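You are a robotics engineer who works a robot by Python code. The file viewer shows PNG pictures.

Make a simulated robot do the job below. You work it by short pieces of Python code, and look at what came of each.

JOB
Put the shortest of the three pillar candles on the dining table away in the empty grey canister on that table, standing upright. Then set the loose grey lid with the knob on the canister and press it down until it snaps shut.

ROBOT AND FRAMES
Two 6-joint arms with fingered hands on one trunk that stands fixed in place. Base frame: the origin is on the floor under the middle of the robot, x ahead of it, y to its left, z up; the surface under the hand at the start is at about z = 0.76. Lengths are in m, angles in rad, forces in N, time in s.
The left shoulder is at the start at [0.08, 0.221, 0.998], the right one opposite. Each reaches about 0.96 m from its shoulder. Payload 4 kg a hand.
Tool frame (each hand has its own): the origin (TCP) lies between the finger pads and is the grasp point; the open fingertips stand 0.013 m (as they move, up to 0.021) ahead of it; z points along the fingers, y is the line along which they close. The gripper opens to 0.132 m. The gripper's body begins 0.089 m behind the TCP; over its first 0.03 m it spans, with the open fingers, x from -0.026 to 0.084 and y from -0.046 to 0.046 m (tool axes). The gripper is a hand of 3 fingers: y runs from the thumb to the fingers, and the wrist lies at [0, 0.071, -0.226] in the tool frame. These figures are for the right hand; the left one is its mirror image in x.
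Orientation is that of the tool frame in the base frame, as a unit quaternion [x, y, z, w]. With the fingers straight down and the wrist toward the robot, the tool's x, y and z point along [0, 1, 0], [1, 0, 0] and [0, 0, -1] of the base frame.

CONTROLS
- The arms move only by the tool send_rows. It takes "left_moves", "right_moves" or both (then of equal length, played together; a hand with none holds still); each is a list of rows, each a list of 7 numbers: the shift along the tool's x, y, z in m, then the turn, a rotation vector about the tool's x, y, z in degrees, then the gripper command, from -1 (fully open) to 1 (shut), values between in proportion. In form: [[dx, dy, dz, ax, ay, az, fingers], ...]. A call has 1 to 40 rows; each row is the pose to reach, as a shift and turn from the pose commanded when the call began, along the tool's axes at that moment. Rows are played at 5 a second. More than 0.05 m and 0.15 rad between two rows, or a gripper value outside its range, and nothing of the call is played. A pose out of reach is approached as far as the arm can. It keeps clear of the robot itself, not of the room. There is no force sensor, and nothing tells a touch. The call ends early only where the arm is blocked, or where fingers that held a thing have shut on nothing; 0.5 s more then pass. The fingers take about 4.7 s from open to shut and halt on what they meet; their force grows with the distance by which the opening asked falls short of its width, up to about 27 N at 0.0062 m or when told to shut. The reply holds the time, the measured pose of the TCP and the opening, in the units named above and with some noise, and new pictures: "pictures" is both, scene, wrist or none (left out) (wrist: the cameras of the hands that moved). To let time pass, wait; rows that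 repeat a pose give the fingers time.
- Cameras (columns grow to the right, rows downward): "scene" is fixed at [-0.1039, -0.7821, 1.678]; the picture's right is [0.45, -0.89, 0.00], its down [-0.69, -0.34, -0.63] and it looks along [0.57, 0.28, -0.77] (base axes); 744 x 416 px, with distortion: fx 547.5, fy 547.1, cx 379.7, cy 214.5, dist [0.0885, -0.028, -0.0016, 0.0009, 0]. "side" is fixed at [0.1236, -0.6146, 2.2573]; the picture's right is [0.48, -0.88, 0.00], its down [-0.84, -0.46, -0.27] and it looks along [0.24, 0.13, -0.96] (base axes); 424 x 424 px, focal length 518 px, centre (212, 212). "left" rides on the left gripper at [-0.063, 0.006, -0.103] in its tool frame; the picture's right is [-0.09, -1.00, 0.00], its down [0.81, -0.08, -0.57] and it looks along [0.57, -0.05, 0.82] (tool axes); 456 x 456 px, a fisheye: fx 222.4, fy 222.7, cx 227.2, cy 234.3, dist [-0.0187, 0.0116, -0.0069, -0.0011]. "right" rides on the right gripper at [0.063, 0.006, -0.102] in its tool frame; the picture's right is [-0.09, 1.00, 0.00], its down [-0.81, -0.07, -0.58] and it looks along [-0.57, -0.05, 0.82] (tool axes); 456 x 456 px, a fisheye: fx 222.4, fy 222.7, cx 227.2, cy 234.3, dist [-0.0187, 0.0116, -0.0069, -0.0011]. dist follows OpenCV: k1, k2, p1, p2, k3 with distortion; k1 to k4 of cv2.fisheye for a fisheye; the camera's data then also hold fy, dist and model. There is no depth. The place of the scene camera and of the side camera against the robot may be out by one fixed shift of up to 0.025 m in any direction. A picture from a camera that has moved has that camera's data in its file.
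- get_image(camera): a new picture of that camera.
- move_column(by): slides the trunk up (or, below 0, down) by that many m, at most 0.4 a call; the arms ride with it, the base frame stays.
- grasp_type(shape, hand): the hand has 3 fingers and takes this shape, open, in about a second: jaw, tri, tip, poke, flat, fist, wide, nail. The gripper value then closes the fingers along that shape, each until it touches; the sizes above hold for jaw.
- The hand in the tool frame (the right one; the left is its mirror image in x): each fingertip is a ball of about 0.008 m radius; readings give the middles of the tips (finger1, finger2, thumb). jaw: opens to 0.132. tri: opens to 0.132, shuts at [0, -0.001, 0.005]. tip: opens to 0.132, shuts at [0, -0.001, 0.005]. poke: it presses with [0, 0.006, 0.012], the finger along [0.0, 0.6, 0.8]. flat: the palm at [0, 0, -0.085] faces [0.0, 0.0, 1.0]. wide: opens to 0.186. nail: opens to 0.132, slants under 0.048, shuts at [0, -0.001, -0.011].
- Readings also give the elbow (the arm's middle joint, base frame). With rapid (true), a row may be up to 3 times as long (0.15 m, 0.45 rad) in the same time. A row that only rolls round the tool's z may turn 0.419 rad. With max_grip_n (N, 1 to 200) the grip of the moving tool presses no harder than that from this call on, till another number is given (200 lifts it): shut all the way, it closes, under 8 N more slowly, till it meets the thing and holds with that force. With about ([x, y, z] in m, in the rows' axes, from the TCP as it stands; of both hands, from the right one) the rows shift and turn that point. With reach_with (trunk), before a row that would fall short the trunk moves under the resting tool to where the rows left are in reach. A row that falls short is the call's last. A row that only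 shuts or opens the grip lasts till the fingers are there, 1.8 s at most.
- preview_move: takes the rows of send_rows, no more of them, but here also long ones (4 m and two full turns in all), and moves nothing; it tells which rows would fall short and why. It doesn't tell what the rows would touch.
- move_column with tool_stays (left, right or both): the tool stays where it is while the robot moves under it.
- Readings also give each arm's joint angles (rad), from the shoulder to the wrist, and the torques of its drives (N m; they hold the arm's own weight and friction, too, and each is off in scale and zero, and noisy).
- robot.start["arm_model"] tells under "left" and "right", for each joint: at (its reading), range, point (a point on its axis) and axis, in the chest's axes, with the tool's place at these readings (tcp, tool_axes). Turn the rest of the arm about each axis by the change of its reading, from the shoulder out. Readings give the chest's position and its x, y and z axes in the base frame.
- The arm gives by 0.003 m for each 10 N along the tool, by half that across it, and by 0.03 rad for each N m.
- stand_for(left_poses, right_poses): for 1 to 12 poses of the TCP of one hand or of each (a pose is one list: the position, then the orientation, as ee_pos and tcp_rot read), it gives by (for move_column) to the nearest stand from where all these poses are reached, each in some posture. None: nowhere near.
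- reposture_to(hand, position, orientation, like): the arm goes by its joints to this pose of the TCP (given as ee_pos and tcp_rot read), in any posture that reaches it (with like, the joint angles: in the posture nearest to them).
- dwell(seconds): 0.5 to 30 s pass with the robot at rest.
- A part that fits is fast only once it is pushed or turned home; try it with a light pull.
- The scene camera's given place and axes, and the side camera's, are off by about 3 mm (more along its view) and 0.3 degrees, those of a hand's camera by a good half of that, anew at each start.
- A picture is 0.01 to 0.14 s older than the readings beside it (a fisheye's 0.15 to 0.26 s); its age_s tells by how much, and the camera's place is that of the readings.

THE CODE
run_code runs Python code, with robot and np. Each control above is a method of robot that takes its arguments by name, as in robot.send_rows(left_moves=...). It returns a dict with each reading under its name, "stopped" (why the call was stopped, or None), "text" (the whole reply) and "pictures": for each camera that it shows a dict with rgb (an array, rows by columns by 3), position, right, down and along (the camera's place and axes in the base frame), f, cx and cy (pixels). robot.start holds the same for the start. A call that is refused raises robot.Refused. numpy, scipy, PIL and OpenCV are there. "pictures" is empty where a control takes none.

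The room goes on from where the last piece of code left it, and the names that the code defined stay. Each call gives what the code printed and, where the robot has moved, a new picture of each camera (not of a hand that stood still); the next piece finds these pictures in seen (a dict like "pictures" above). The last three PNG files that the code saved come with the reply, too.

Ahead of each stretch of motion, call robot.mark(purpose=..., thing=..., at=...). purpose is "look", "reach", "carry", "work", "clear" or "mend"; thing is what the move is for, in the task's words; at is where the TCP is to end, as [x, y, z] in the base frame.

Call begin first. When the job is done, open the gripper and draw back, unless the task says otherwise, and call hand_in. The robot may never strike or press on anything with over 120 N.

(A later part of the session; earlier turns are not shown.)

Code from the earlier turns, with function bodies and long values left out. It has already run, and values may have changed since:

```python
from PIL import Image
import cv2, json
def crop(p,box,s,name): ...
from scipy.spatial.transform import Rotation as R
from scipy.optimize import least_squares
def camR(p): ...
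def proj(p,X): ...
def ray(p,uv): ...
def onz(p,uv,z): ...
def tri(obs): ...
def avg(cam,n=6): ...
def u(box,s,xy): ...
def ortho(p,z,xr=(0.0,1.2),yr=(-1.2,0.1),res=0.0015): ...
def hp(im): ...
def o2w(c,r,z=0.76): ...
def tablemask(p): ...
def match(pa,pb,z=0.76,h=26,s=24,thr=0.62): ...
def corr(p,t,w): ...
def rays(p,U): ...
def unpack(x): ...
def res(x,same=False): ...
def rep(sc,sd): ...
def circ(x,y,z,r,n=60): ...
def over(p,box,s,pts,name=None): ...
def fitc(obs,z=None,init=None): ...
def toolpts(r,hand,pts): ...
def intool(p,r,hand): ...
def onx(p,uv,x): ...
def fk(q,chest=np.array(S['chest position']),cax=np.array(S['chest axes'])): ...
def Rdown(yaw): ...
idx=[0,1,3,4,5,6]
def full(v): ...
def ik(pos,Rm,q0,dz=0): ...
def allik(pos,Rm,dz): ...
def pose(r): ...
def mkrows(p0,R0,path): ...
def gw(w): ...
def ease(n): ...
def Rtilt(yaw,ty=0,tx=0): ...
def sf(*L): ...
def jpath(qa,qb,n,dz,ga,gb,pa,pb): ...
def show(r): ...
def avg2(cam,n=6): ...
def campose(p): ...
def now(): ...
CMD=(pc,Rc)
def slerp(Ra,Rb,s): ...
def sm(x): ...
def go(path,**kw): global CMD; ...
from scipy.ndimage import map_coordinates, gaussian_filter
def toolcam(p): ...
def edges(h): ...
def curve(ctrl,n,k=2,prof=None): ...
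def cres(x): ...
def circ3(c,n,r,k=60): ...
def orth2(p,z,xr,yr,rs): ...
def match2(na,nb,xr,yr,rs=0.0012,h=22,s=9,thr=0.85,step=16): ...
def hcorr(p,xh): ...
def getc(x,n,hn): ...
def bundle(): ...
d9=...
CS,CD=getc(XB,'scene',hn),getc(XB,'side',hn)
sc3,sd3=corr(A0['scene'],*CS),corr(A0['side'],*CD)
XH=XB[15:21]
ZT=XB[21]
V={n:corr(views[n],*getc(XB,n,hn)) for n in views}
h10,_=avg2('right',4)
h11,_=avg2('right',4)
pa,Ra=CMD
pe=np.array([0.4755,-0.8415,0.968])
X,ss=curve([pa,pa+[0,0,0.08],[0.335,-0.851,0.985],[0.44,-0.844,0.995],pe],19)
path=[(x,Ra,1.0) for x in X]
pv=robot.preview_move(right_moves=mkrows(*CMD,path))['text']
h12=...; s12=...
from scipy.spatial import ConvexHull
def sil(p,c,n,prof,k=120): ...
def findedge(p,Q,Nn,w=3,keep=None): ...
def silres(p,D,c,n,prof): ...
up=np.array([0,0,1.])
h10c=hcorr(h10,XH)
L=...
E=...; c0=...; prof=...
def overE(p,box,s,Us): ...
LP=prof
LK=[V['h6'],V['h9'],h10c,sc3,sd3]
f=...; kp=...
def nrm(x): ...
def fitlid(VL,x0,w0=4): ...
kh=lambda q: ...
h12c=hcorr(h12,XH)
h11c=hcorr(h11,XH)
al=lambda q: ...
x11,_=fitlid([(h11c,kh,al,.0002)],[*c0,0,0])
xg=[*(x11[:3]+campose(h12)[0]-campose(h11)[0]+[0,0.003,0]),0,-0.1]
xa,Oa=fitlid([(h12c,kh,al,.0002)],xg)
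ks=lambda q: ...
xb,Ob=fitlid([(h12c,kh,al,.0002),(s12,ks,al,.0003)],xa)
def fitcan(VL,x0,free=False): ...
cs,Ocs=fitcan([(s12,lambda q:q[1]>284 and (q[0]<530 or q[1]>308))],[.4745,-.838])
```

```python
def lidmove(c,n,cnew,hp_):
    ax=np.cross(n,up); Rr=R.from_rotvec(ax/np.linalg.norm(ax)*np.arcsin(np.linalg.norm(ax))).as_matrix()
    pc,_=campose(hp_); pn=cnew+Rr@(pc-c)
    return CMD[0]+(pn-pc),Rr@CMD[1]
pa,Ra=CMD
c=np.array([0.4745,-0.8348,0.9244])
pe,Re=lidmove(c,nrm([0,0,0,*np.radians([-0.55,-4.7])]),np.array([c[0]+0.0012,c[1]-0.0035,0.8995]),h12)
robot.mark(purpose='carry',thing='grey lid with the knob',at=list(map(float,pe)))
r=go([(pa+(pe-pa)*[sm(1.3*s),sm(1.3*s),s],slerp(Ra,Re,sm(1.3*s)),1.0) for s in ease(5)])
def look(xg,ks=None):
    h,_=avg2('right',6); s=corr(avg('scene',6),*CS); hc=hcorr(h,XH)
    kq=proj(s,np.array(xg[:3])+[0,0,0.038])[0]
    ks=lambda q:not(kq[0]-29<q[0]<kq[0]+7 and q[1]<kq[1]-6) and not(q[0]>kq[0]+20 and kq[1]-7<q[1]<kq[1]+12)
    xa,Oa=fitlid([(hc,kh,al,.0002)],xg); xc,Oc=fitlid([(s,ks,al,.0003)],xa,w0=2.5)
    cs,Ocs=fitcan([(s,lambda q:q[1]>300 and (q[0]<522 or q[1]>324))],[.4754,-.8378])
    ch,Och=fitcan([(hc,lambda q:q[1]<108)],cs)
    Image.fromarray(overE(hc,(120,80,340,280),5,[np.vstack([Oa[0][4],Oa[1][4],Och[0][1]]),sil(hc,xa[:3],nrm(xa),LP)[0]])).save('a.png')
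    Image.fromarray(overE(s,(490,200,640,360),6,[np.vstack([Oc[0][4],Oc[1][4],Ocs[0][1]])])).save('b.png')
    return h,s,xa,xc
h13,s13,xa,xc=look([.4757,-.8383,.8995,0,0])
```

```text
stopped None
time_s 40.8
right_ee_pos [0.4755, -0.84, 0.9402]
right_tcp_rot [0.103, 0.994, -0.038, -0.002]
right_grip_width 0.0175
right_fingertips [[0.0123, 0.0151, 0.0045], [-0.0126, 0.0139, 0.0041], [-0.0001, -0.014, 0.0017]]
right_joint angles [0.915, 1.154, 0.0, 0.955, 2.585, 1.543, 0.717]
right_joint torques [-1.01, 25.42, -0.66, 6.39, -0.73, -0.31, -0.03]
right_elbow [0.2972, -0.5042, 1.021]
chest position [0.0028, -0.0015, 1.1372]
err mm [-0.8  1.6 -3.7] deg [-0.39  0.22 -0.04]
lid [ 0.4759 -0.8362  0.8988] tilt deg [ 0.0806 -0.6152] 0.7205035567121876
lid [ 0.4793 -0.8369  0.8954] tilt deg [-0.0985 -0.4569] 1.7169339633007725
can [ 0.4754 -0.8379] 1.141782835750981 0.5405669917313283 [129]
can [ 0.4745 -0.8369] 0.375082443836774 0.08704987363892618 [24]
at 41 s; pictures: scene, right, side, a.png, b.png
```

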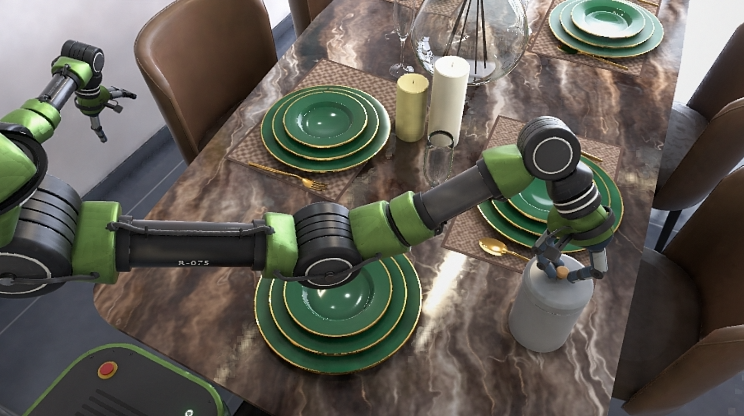

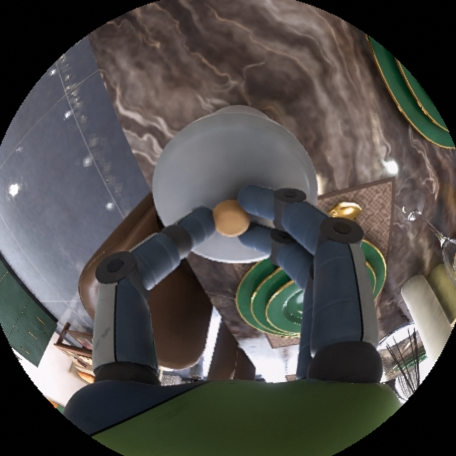

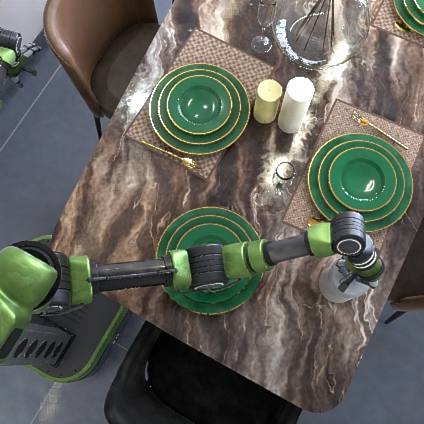

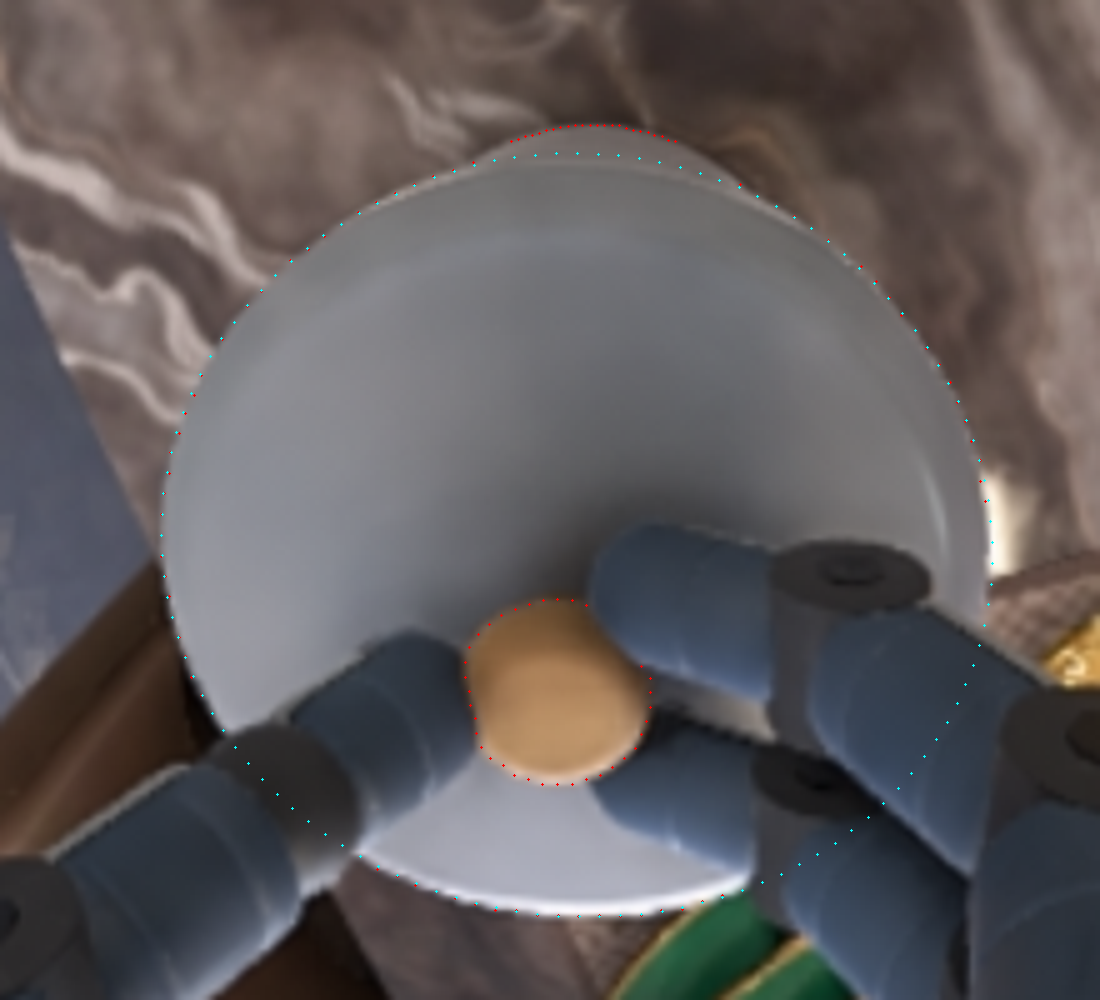

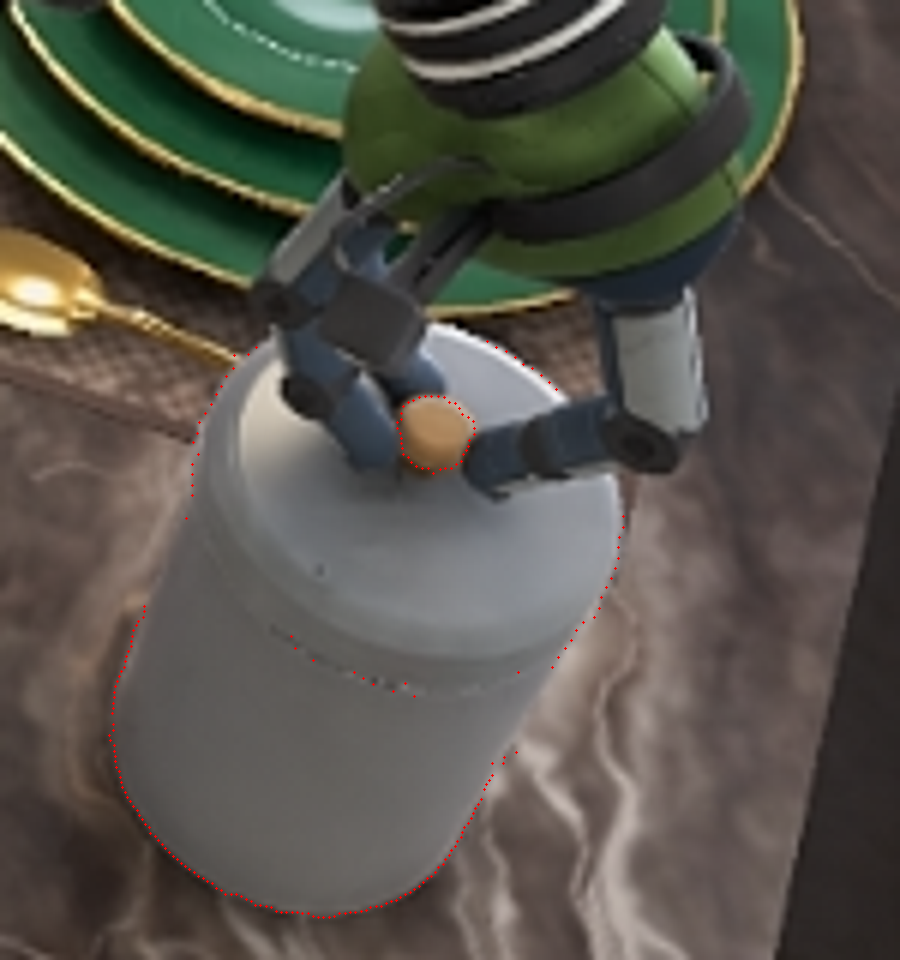

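```python
pa,Ra=CMD
c=xa[:3].copy()
pe,Re=lidmove(c,nrm([0,0,0,*np.radians([0.0,-0.5])]),c+[-0.0011,-0.001,-0.011],h13)
robot.mark(purpose='carry',thing='grey lid with the knob',at=list(map(float,pe)))
r=go([(pa+(pe-pa)*[1,1,s],Re,1.0) for s in (0.08,0.25,0.5,0.75,1)])
h14,s14,xa,xc=look([.4750,-.8375,.889,0,0])
```

```text
stopped None
time_s 42.6
right_ee_pos [0.4768, -0.8422, 0.9303]
right_tcp_rot [0.105, 0.994, -0.041, -0.001]
right_grip_width 0.0175
right_fingertips [[0.0123, 0.0151, 0.0045], [-0.0126, 0.0139, 0.0041], [-0.0001, -0.014, 0.0017]]
right_joint angles [0.916, 1.133, 0.0, 0.963, 2.585, 1.525, 0.724]
right_joint torques [-0.43, 26.04, -0.77, 5.96, -0.64, -0.32, -0.1]
right_elbow [0.298, -0.5012, 1.011]
chest position [0.0027, -0.0015, 1.1372]
err mm [-0.5  0.4 -2.9] deg [-0.56  0.06 -0.03]
lid [ 0.4753 -0.8383  0.8885] tilt deg [-0.1276 -0.1806] 0.8354247169996623
lid [ 0.478  -0.8384  0.8853] tilt deg [-0.594  -0.7288] 1.0671225449328827
can [ 0.4753 -0.8379] 1.1673415287982136 0.537212098320738 [130]
can [ 0.4749 -0.8375] 0.5918813570587531 -0.07280662676829631 [22]
at 43 s; pictures: scene, right, side, a.png, b.png
```

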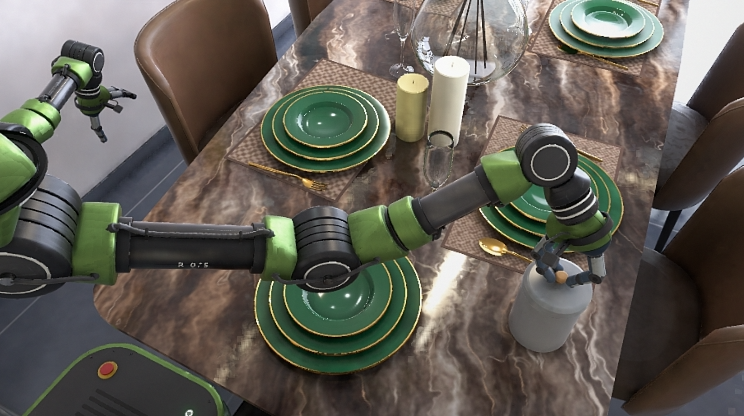

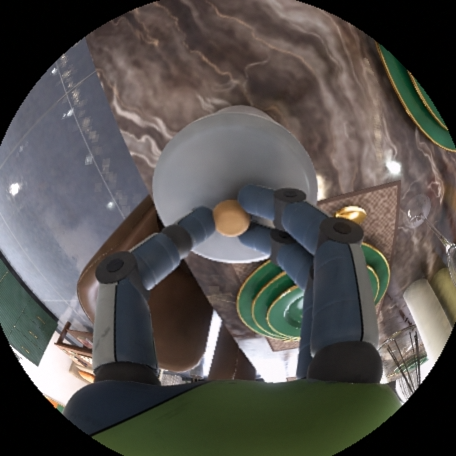

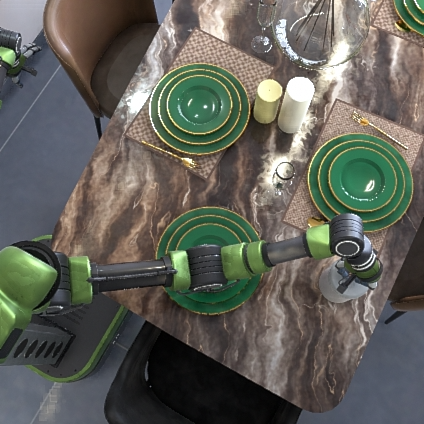

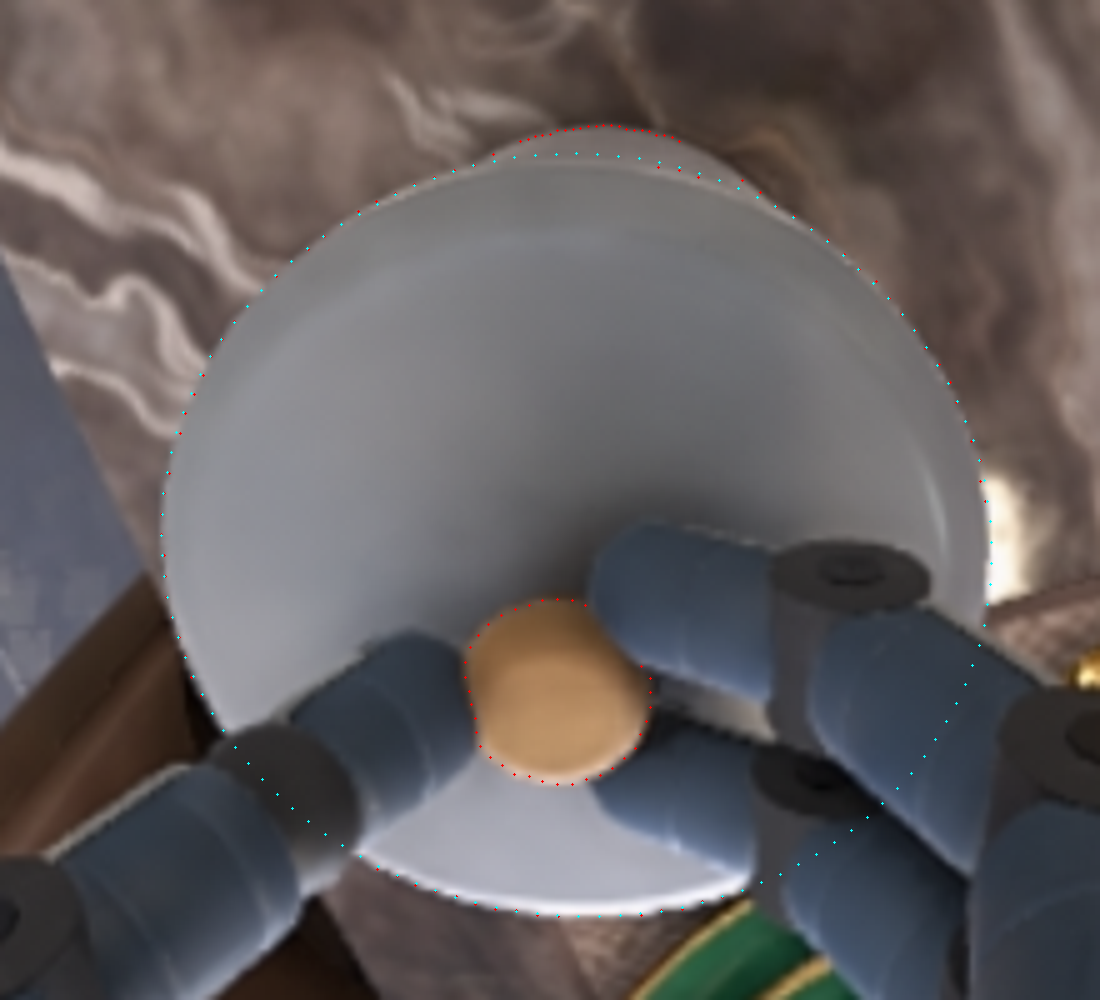

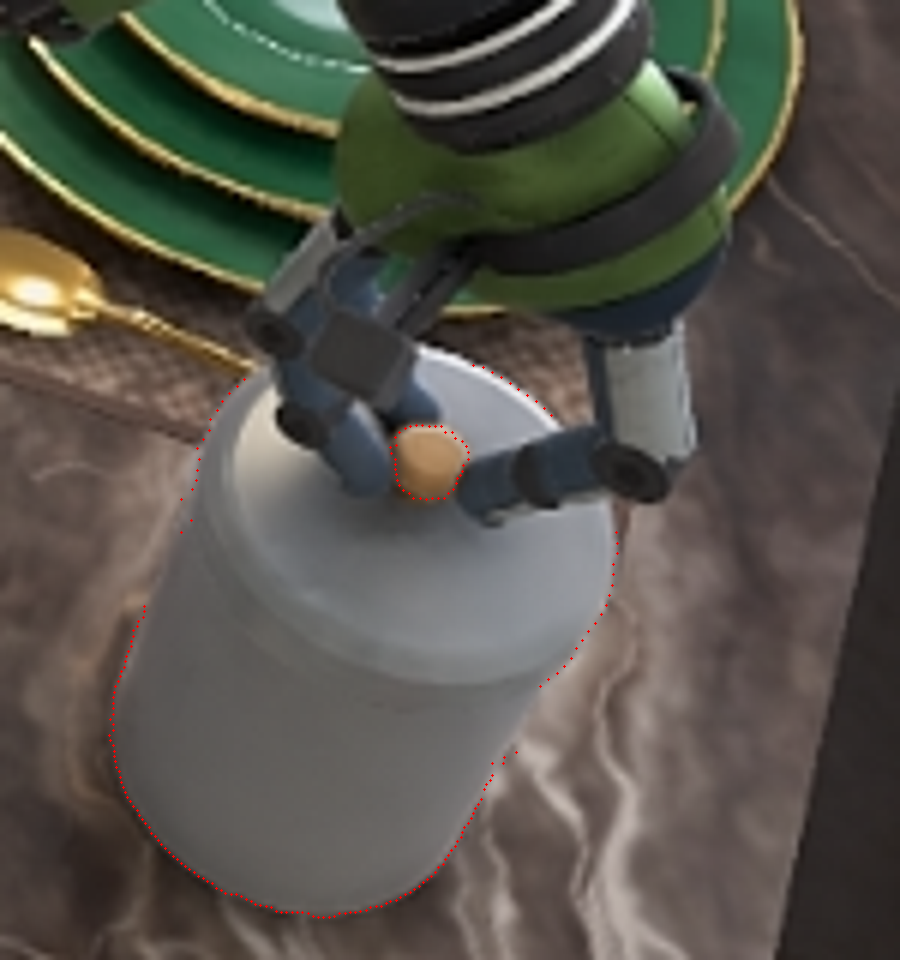

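```python
def force(r,r0):
    q=np.array(r['right_joint angles']); J=[]
    for i in idx:
        d=np.zeros(7); d[i]=1e-4; J.append((fk(q+d)[0]-fk(q)[0])/1e-4)
    dt=(np.array(r['right_joint torques'])-np.array(r0['right_joint torques']))[idx]
    return np.linalg.lstsq(np.array(J),dt,rcond=None)[0].round(1)
r14=r; P14=CMD[0].copy()
pa,Ra=CMD
pe=pa+[0,0,-0.016]
robot.mark(purpose='work',thing='grey lid with the knob',at=list(map(float,pe)))
r=go([(pa+(pe-pa)*s,Ra,1.0) for s in np.arange(1,8)/7],max_grip_n=20)
print('force',force(r,r14))
h15,s15,xa,xc=look([.4752,-.838,.884,0,0])
```

```text
stopped None
time_s 44.4
right_ee_pos [0.4751, -0.8419, 0.9214]
right_tcp_rot [0.104, 0.994, -0.045, 0.001]
right_grip_width 0.0176
right_fingertips [[0.0123, 0.0151, 0.0045], [-0.0118, 0.0134, 0.0049], [-0.0002, -0.0138, 0.0012]]
right_joint angles [0.916, 1.117, 0.0, 0.962, 2.58, 1.506, 0.737]
right_joint torques [-0.31, 16.24, -0.64, 2.84, -0.08, 0.26, -0.09]
right_elbow [0.299, -0.5008, 1.0093]
chest position [0.0026, 0.0012, 1.1378]
err mm [-0.3  1.3  5. ] deg [-0.08 -0.13 -0.05]
force [ -0.   -0.3 -12.3]
lid [ 0.4758 -0.8372  0.8814] tilt deg [-0.6866  0.4496] 0.7582261514161919
lid [ 0.4774 -0.8376  0.8793] tilt deg [-0.5175  0.0717] 1.1336446769794004
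can [ 0.4754 -0.8379] 1.184288672864663 0.7202754044682385 [129]
can [ 0.4749 -0.8374] 0.45264235881796455 0.08979814229375291 [22]
at 44 s; pictures: scene, right, side, a.png, b.png
```

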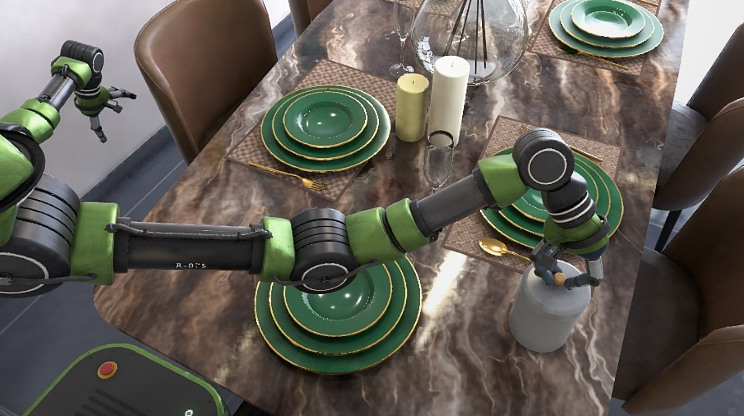

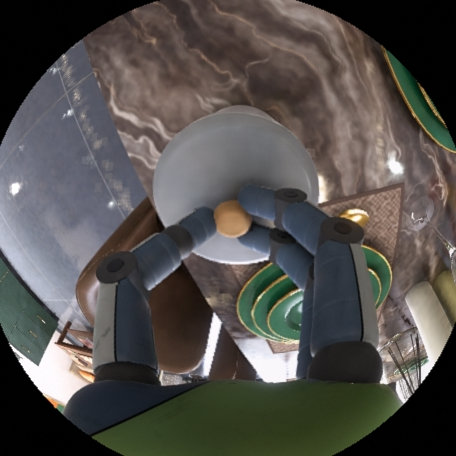

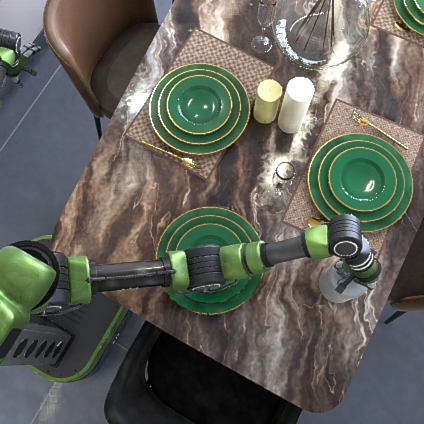

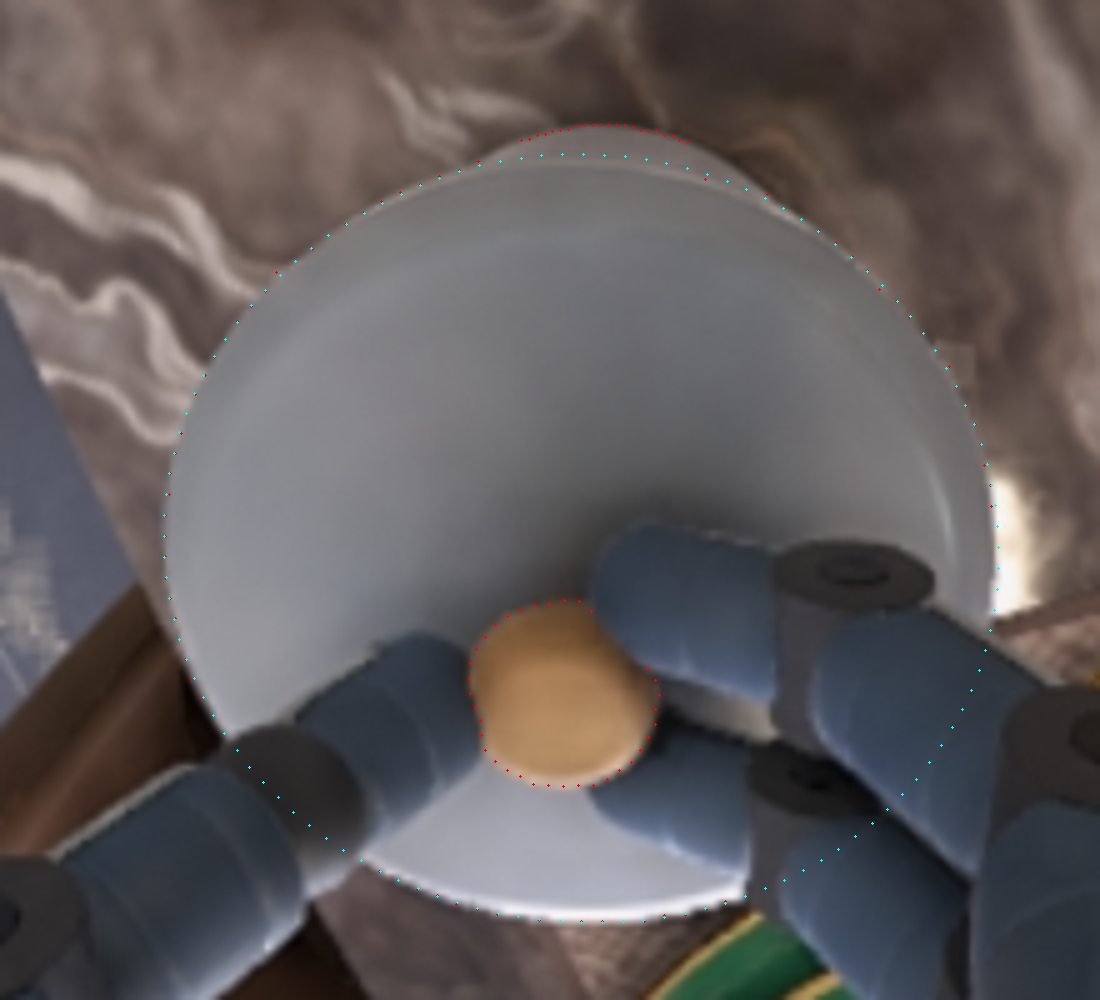

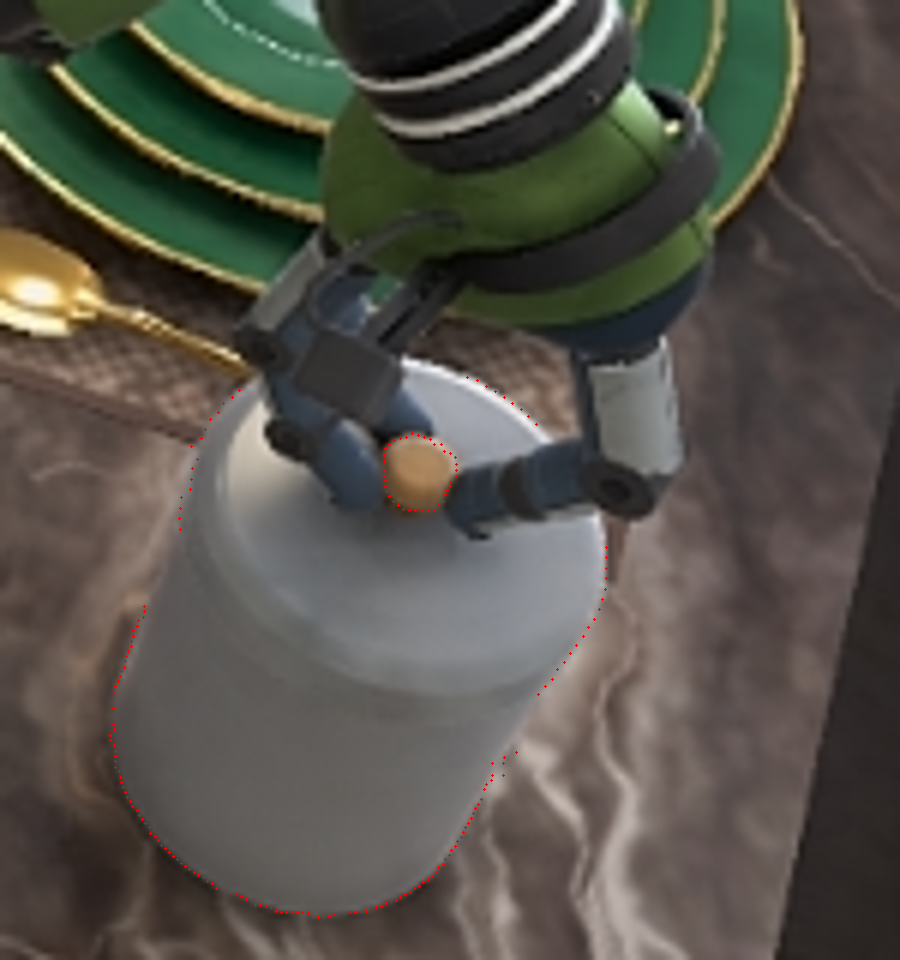

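```python
pa,Ra=CMD
pe=pa+[0,0,-0.010]
robot.mark(purpose='work',thing='grey lid with the knob',at=list(map(float,pe)))
r=go([(pa+(pe-pa)*s,Ra,1.0) for s in np.arange(1,5)/4],max_grip_n=25)
print('force',force(r,r14))
h16,s16,xa,xc=look([.4752,-.838,.881,0,0])
```

```text
stopped None
time_s 45.5
right_ee_pos [0.4758, -0.8405, 0.9204]
right_tcp_rot [0.104, 0.993, -0.048, 0.002]
right_grip_width 0.019
right_fingertips [[0.012, 0.0141, 0.0029], [-0.0117, 0.0108, 0.0027], [-0.0002, -0.0138, 0.0012]]
right_joint angles [0.915, 1.115, 0.0, 0.956, 2.578, 1.497, 0.742]
right_joint torques [-0.01, 8.2, -0.7, -0.51, 0.78, 0.72, -0.03]
right_elbow [0.2958, -0.5002, 1.0081]
chest position [0.0006, 0.0022, 1.1371]
err mm [-0.9  1.2 14.4] deg [ 0.23 -0.2   0.01]
force [  0.3  -1.5 -23.2]
lid [ 0.4751 -0.8376  0.8812] tilt deg [-0.2672  0.2832] 0.850736742699391
lid [ 0.4772 -0.8376  0.8794] tilt deg [-0.1921  0.3509] 1.1682479185450765
can [ 0.4753 -0.838 ] 1.0988633369894234 0.7026346790225032 [129]
can [ 0.474  -0.8379] 0.48438435892213716 -0.01627436783375088 [23]
at 45 s; pictures: scene, side, a.png, b.png
```

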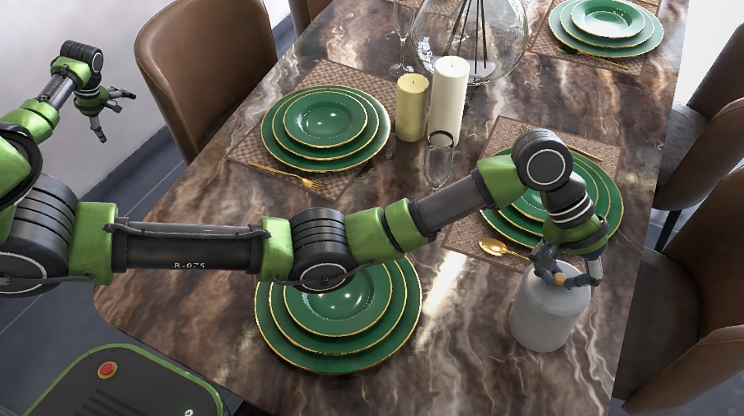

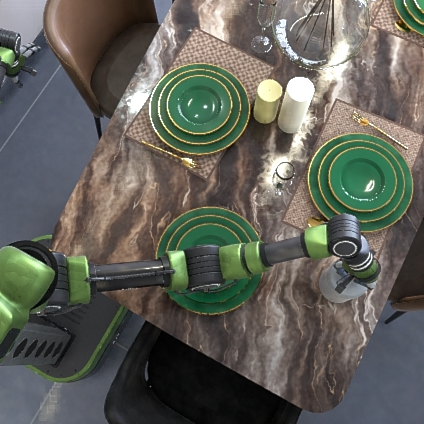

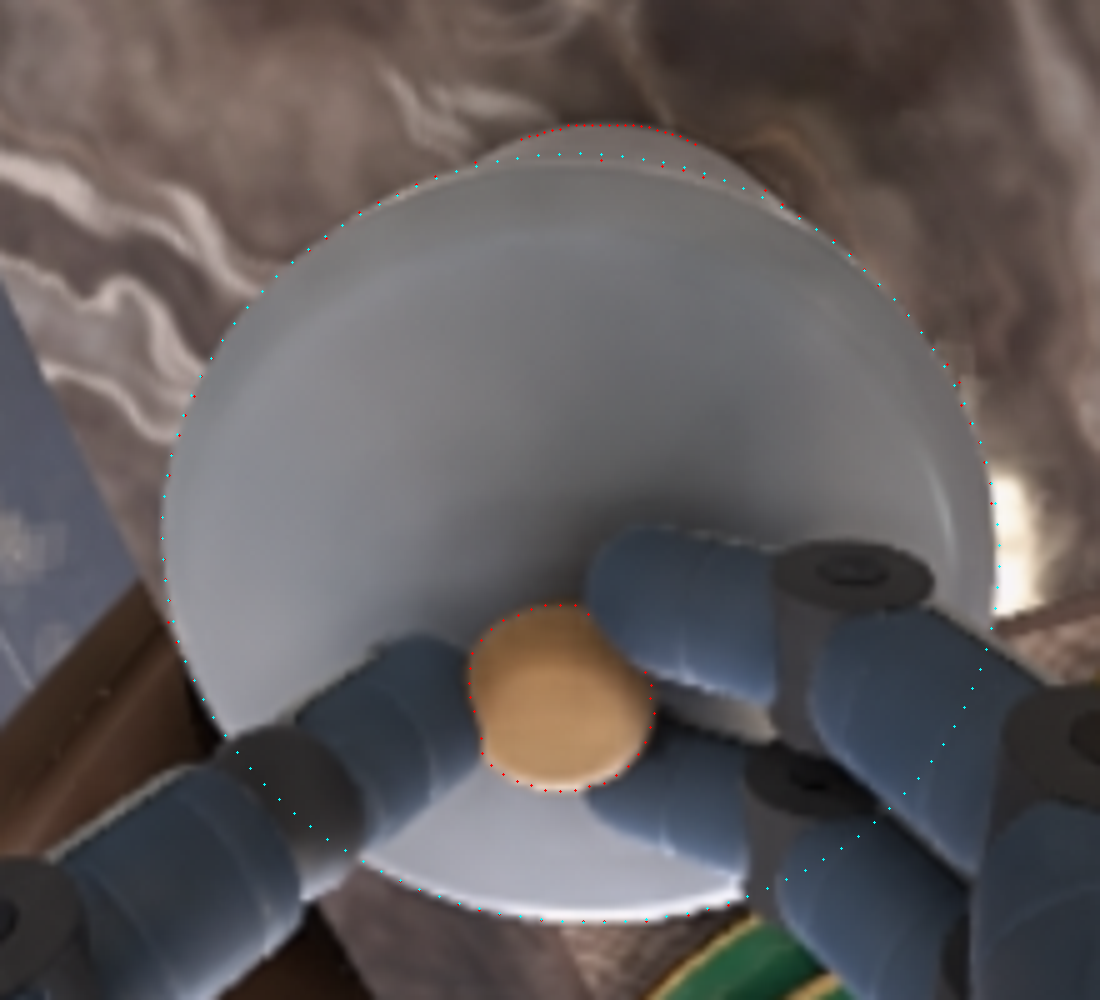

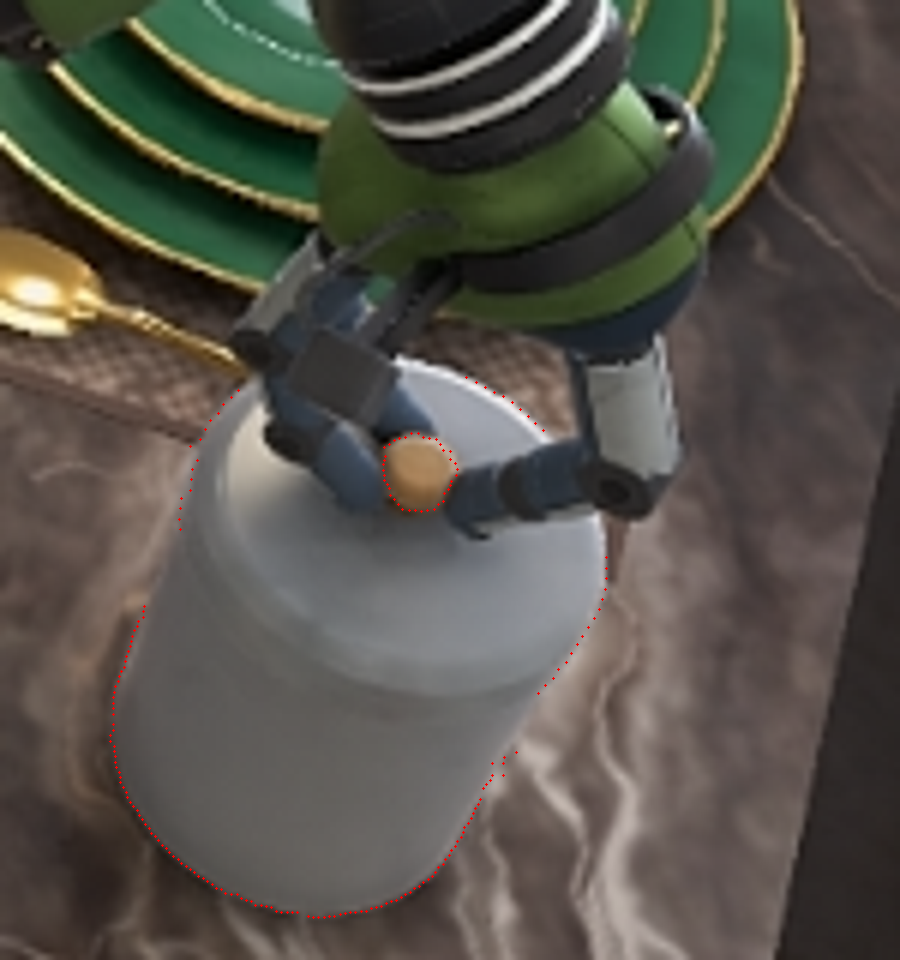

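```python
pa,Ra=CMD
pe=P14+[0,0,-0.0035]
robot.mark(purpose='work',thing='grey lid with the knob',at=list(map(float,pe)))
r=go([(pa+(pe-pa)*s,Ra,1.0) for s in (0.25,0.5,0.7,0.83,0.92,1)],max_grip_n=16)
print('force',force(r,r14))
h17,s17,xa,xc=look([.4752,-.838,.882,0,0])
```

```text
stopped None
time_s 47.2
right_ee_pos [0.4752, -0.8427, 0.9266]
right_tcp_rot [0.104, 0.994, -0.043, 0.0]
right_grip_width 0.0173
right_fingertips [[0.012, 0.0143, 0.0039], [-0.0122, 0.0138, 0.0043], [-0.0002, -0.0138, 0.0012]]
right_joint angles [0.916, 1.127, 0.0, 0.963, 2.581, 1.518, 0.73]
right_joint torques [-1.2, 26.54, -0.79, 6.1, -0.67, -0.4, -0.01]
right_elbow [0.2943, -0.5026, 1.0093]
chest position [0.0028, -0.0009, 1.1386]
err mm [-0.8 -0.7 -2.4] deg [-0.42  0.04  0.04]
force [0.9 0.4 0.6]
lid [ 0.4761 -0.8383  0.8859] tilt deg [-1.9964 -1.4234] 0.6962508259308713
lid [ 0.4777 -0.8383  0.8838] tilt deg [-1.8369 -1.7842] 1.020581924712858
can [ 0.4752 -0.8383] 1.0670657569354416 0.6258719647667342 [129]
can [ 0.4748 -0.8376] 0.6889791535916989 0.06208296393574639 [22]
at 47 s; pictures: scene, right, side, a.png, b.png
```

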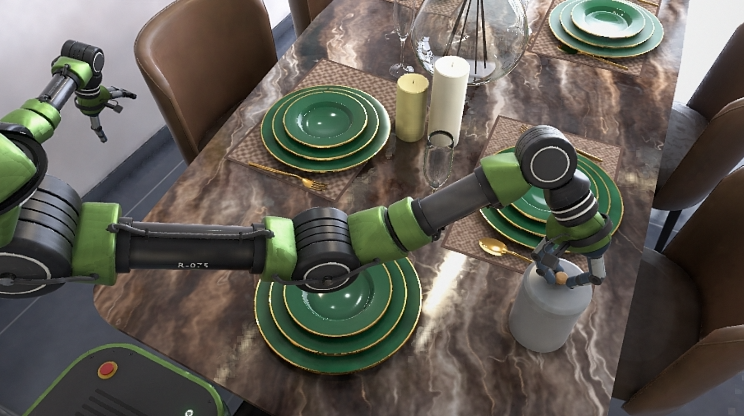

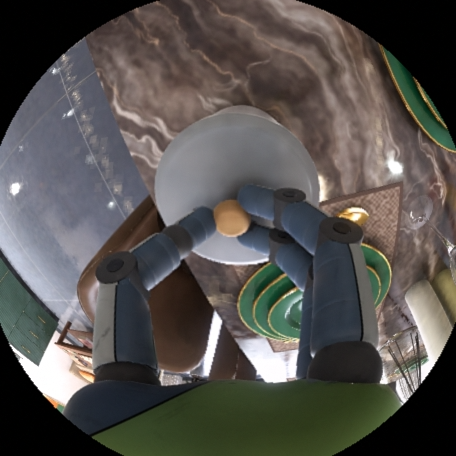

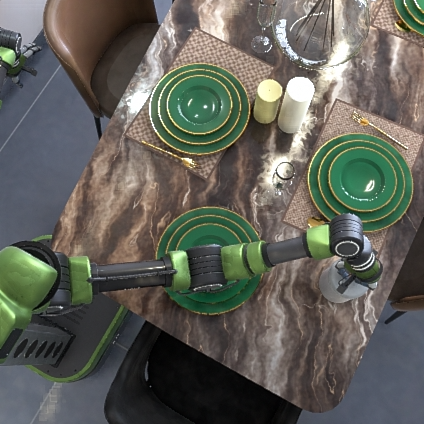

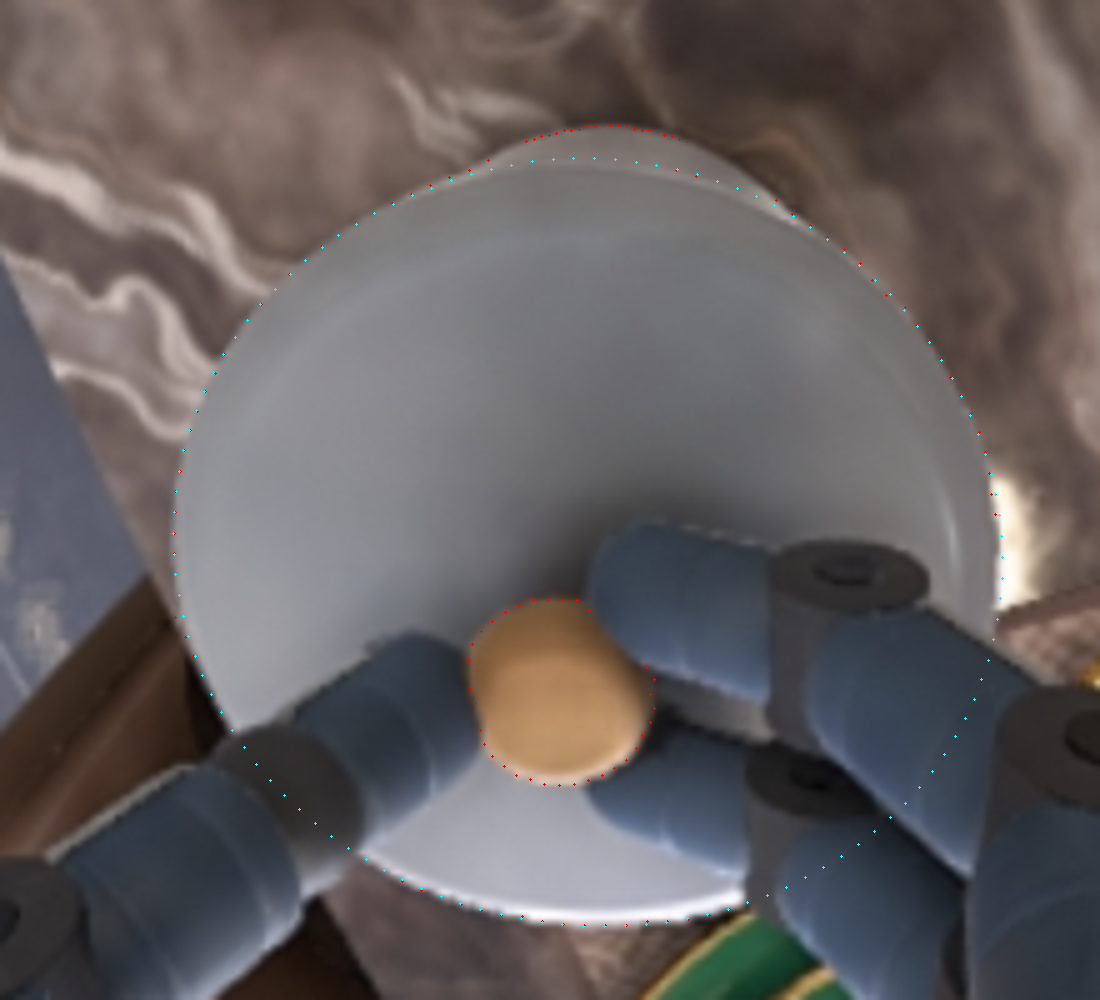

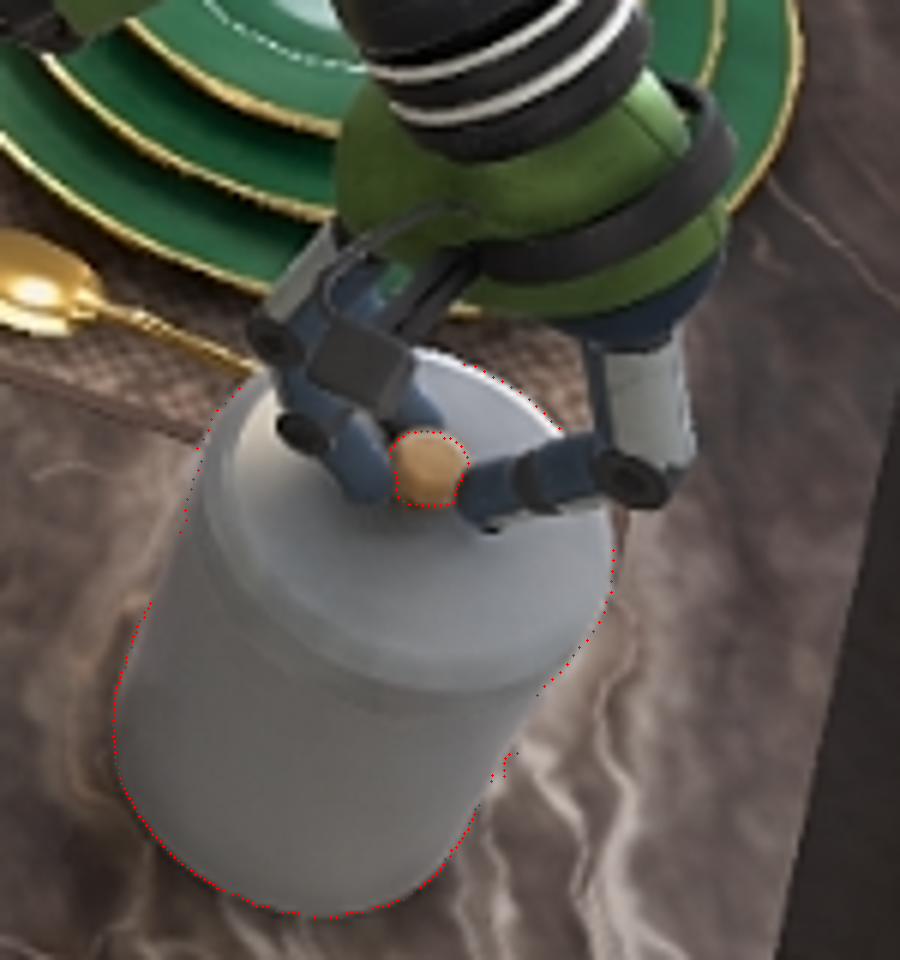

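```python
pa,Ra=CMD
c=xa[:3].copy()
pe,Re=lidmove(c,nrm([0,0,0,*np.radians([-1.6,-1.6])]),np.array([0.4752,-0.8378,0.8995]),h17)
robot.mark(purpose='work',thing='grey lid with the knob',at=list(map(float,pe)))
r=go([(pa+(pe-pa)*s,slerp(Ra,Re,s),1.0) for s in ease(4)])
print('force',force(r,r14))
h18,s18,xa,xc=look([.4752,-.838,.899,0,0])
```

```text
stopped None
time_s 48.3
right_ee_pos [0.4745, -0.8397, 0.9387]
right_tcp_rot [0.103, 0.993, -0.057, -0.014]
right_grip_width 0.0173
right_fingertips [[0.012, 0.0143, 0.0039], [-0.0122, 0.0138, 0.0043], [-0.0002, -0.0138, 0.0012]]
right_joint angles [0.902, 1.133, 0.0, 0.986, 2.543, 1.534, 0.709]
right_joint torques [-0.93, 26.1, -0.76, 6.15, -0.79, -0.2, -0.11]
right_elbow [0.3021, -0.4988, 1.013]
chest position [0.0028, -0.0008, 1.1387]
err mm [-0.7  1.1 -1.8] deg [-0.37  0.03 -0.15]
force [0.  1.1 0.4]
lid [ 0.4752 -0.8361  0.9002] tilt deg [-0.552   0.1835] 0.868732422311582
lid [ 0.4786 -0.8371  0.894 ] tilt deg [-0.6776  0.2805] 1.4667108553077328
can [ 0.4752 -0.8383] 1.117522906303667 0.5647745318087862 [129]
can [ 0.4738 -0.8372] 0.454860222720982 0.1946548628753662 [15]
at 48 s; pictures: scene, right, side, a.png, b.png
```

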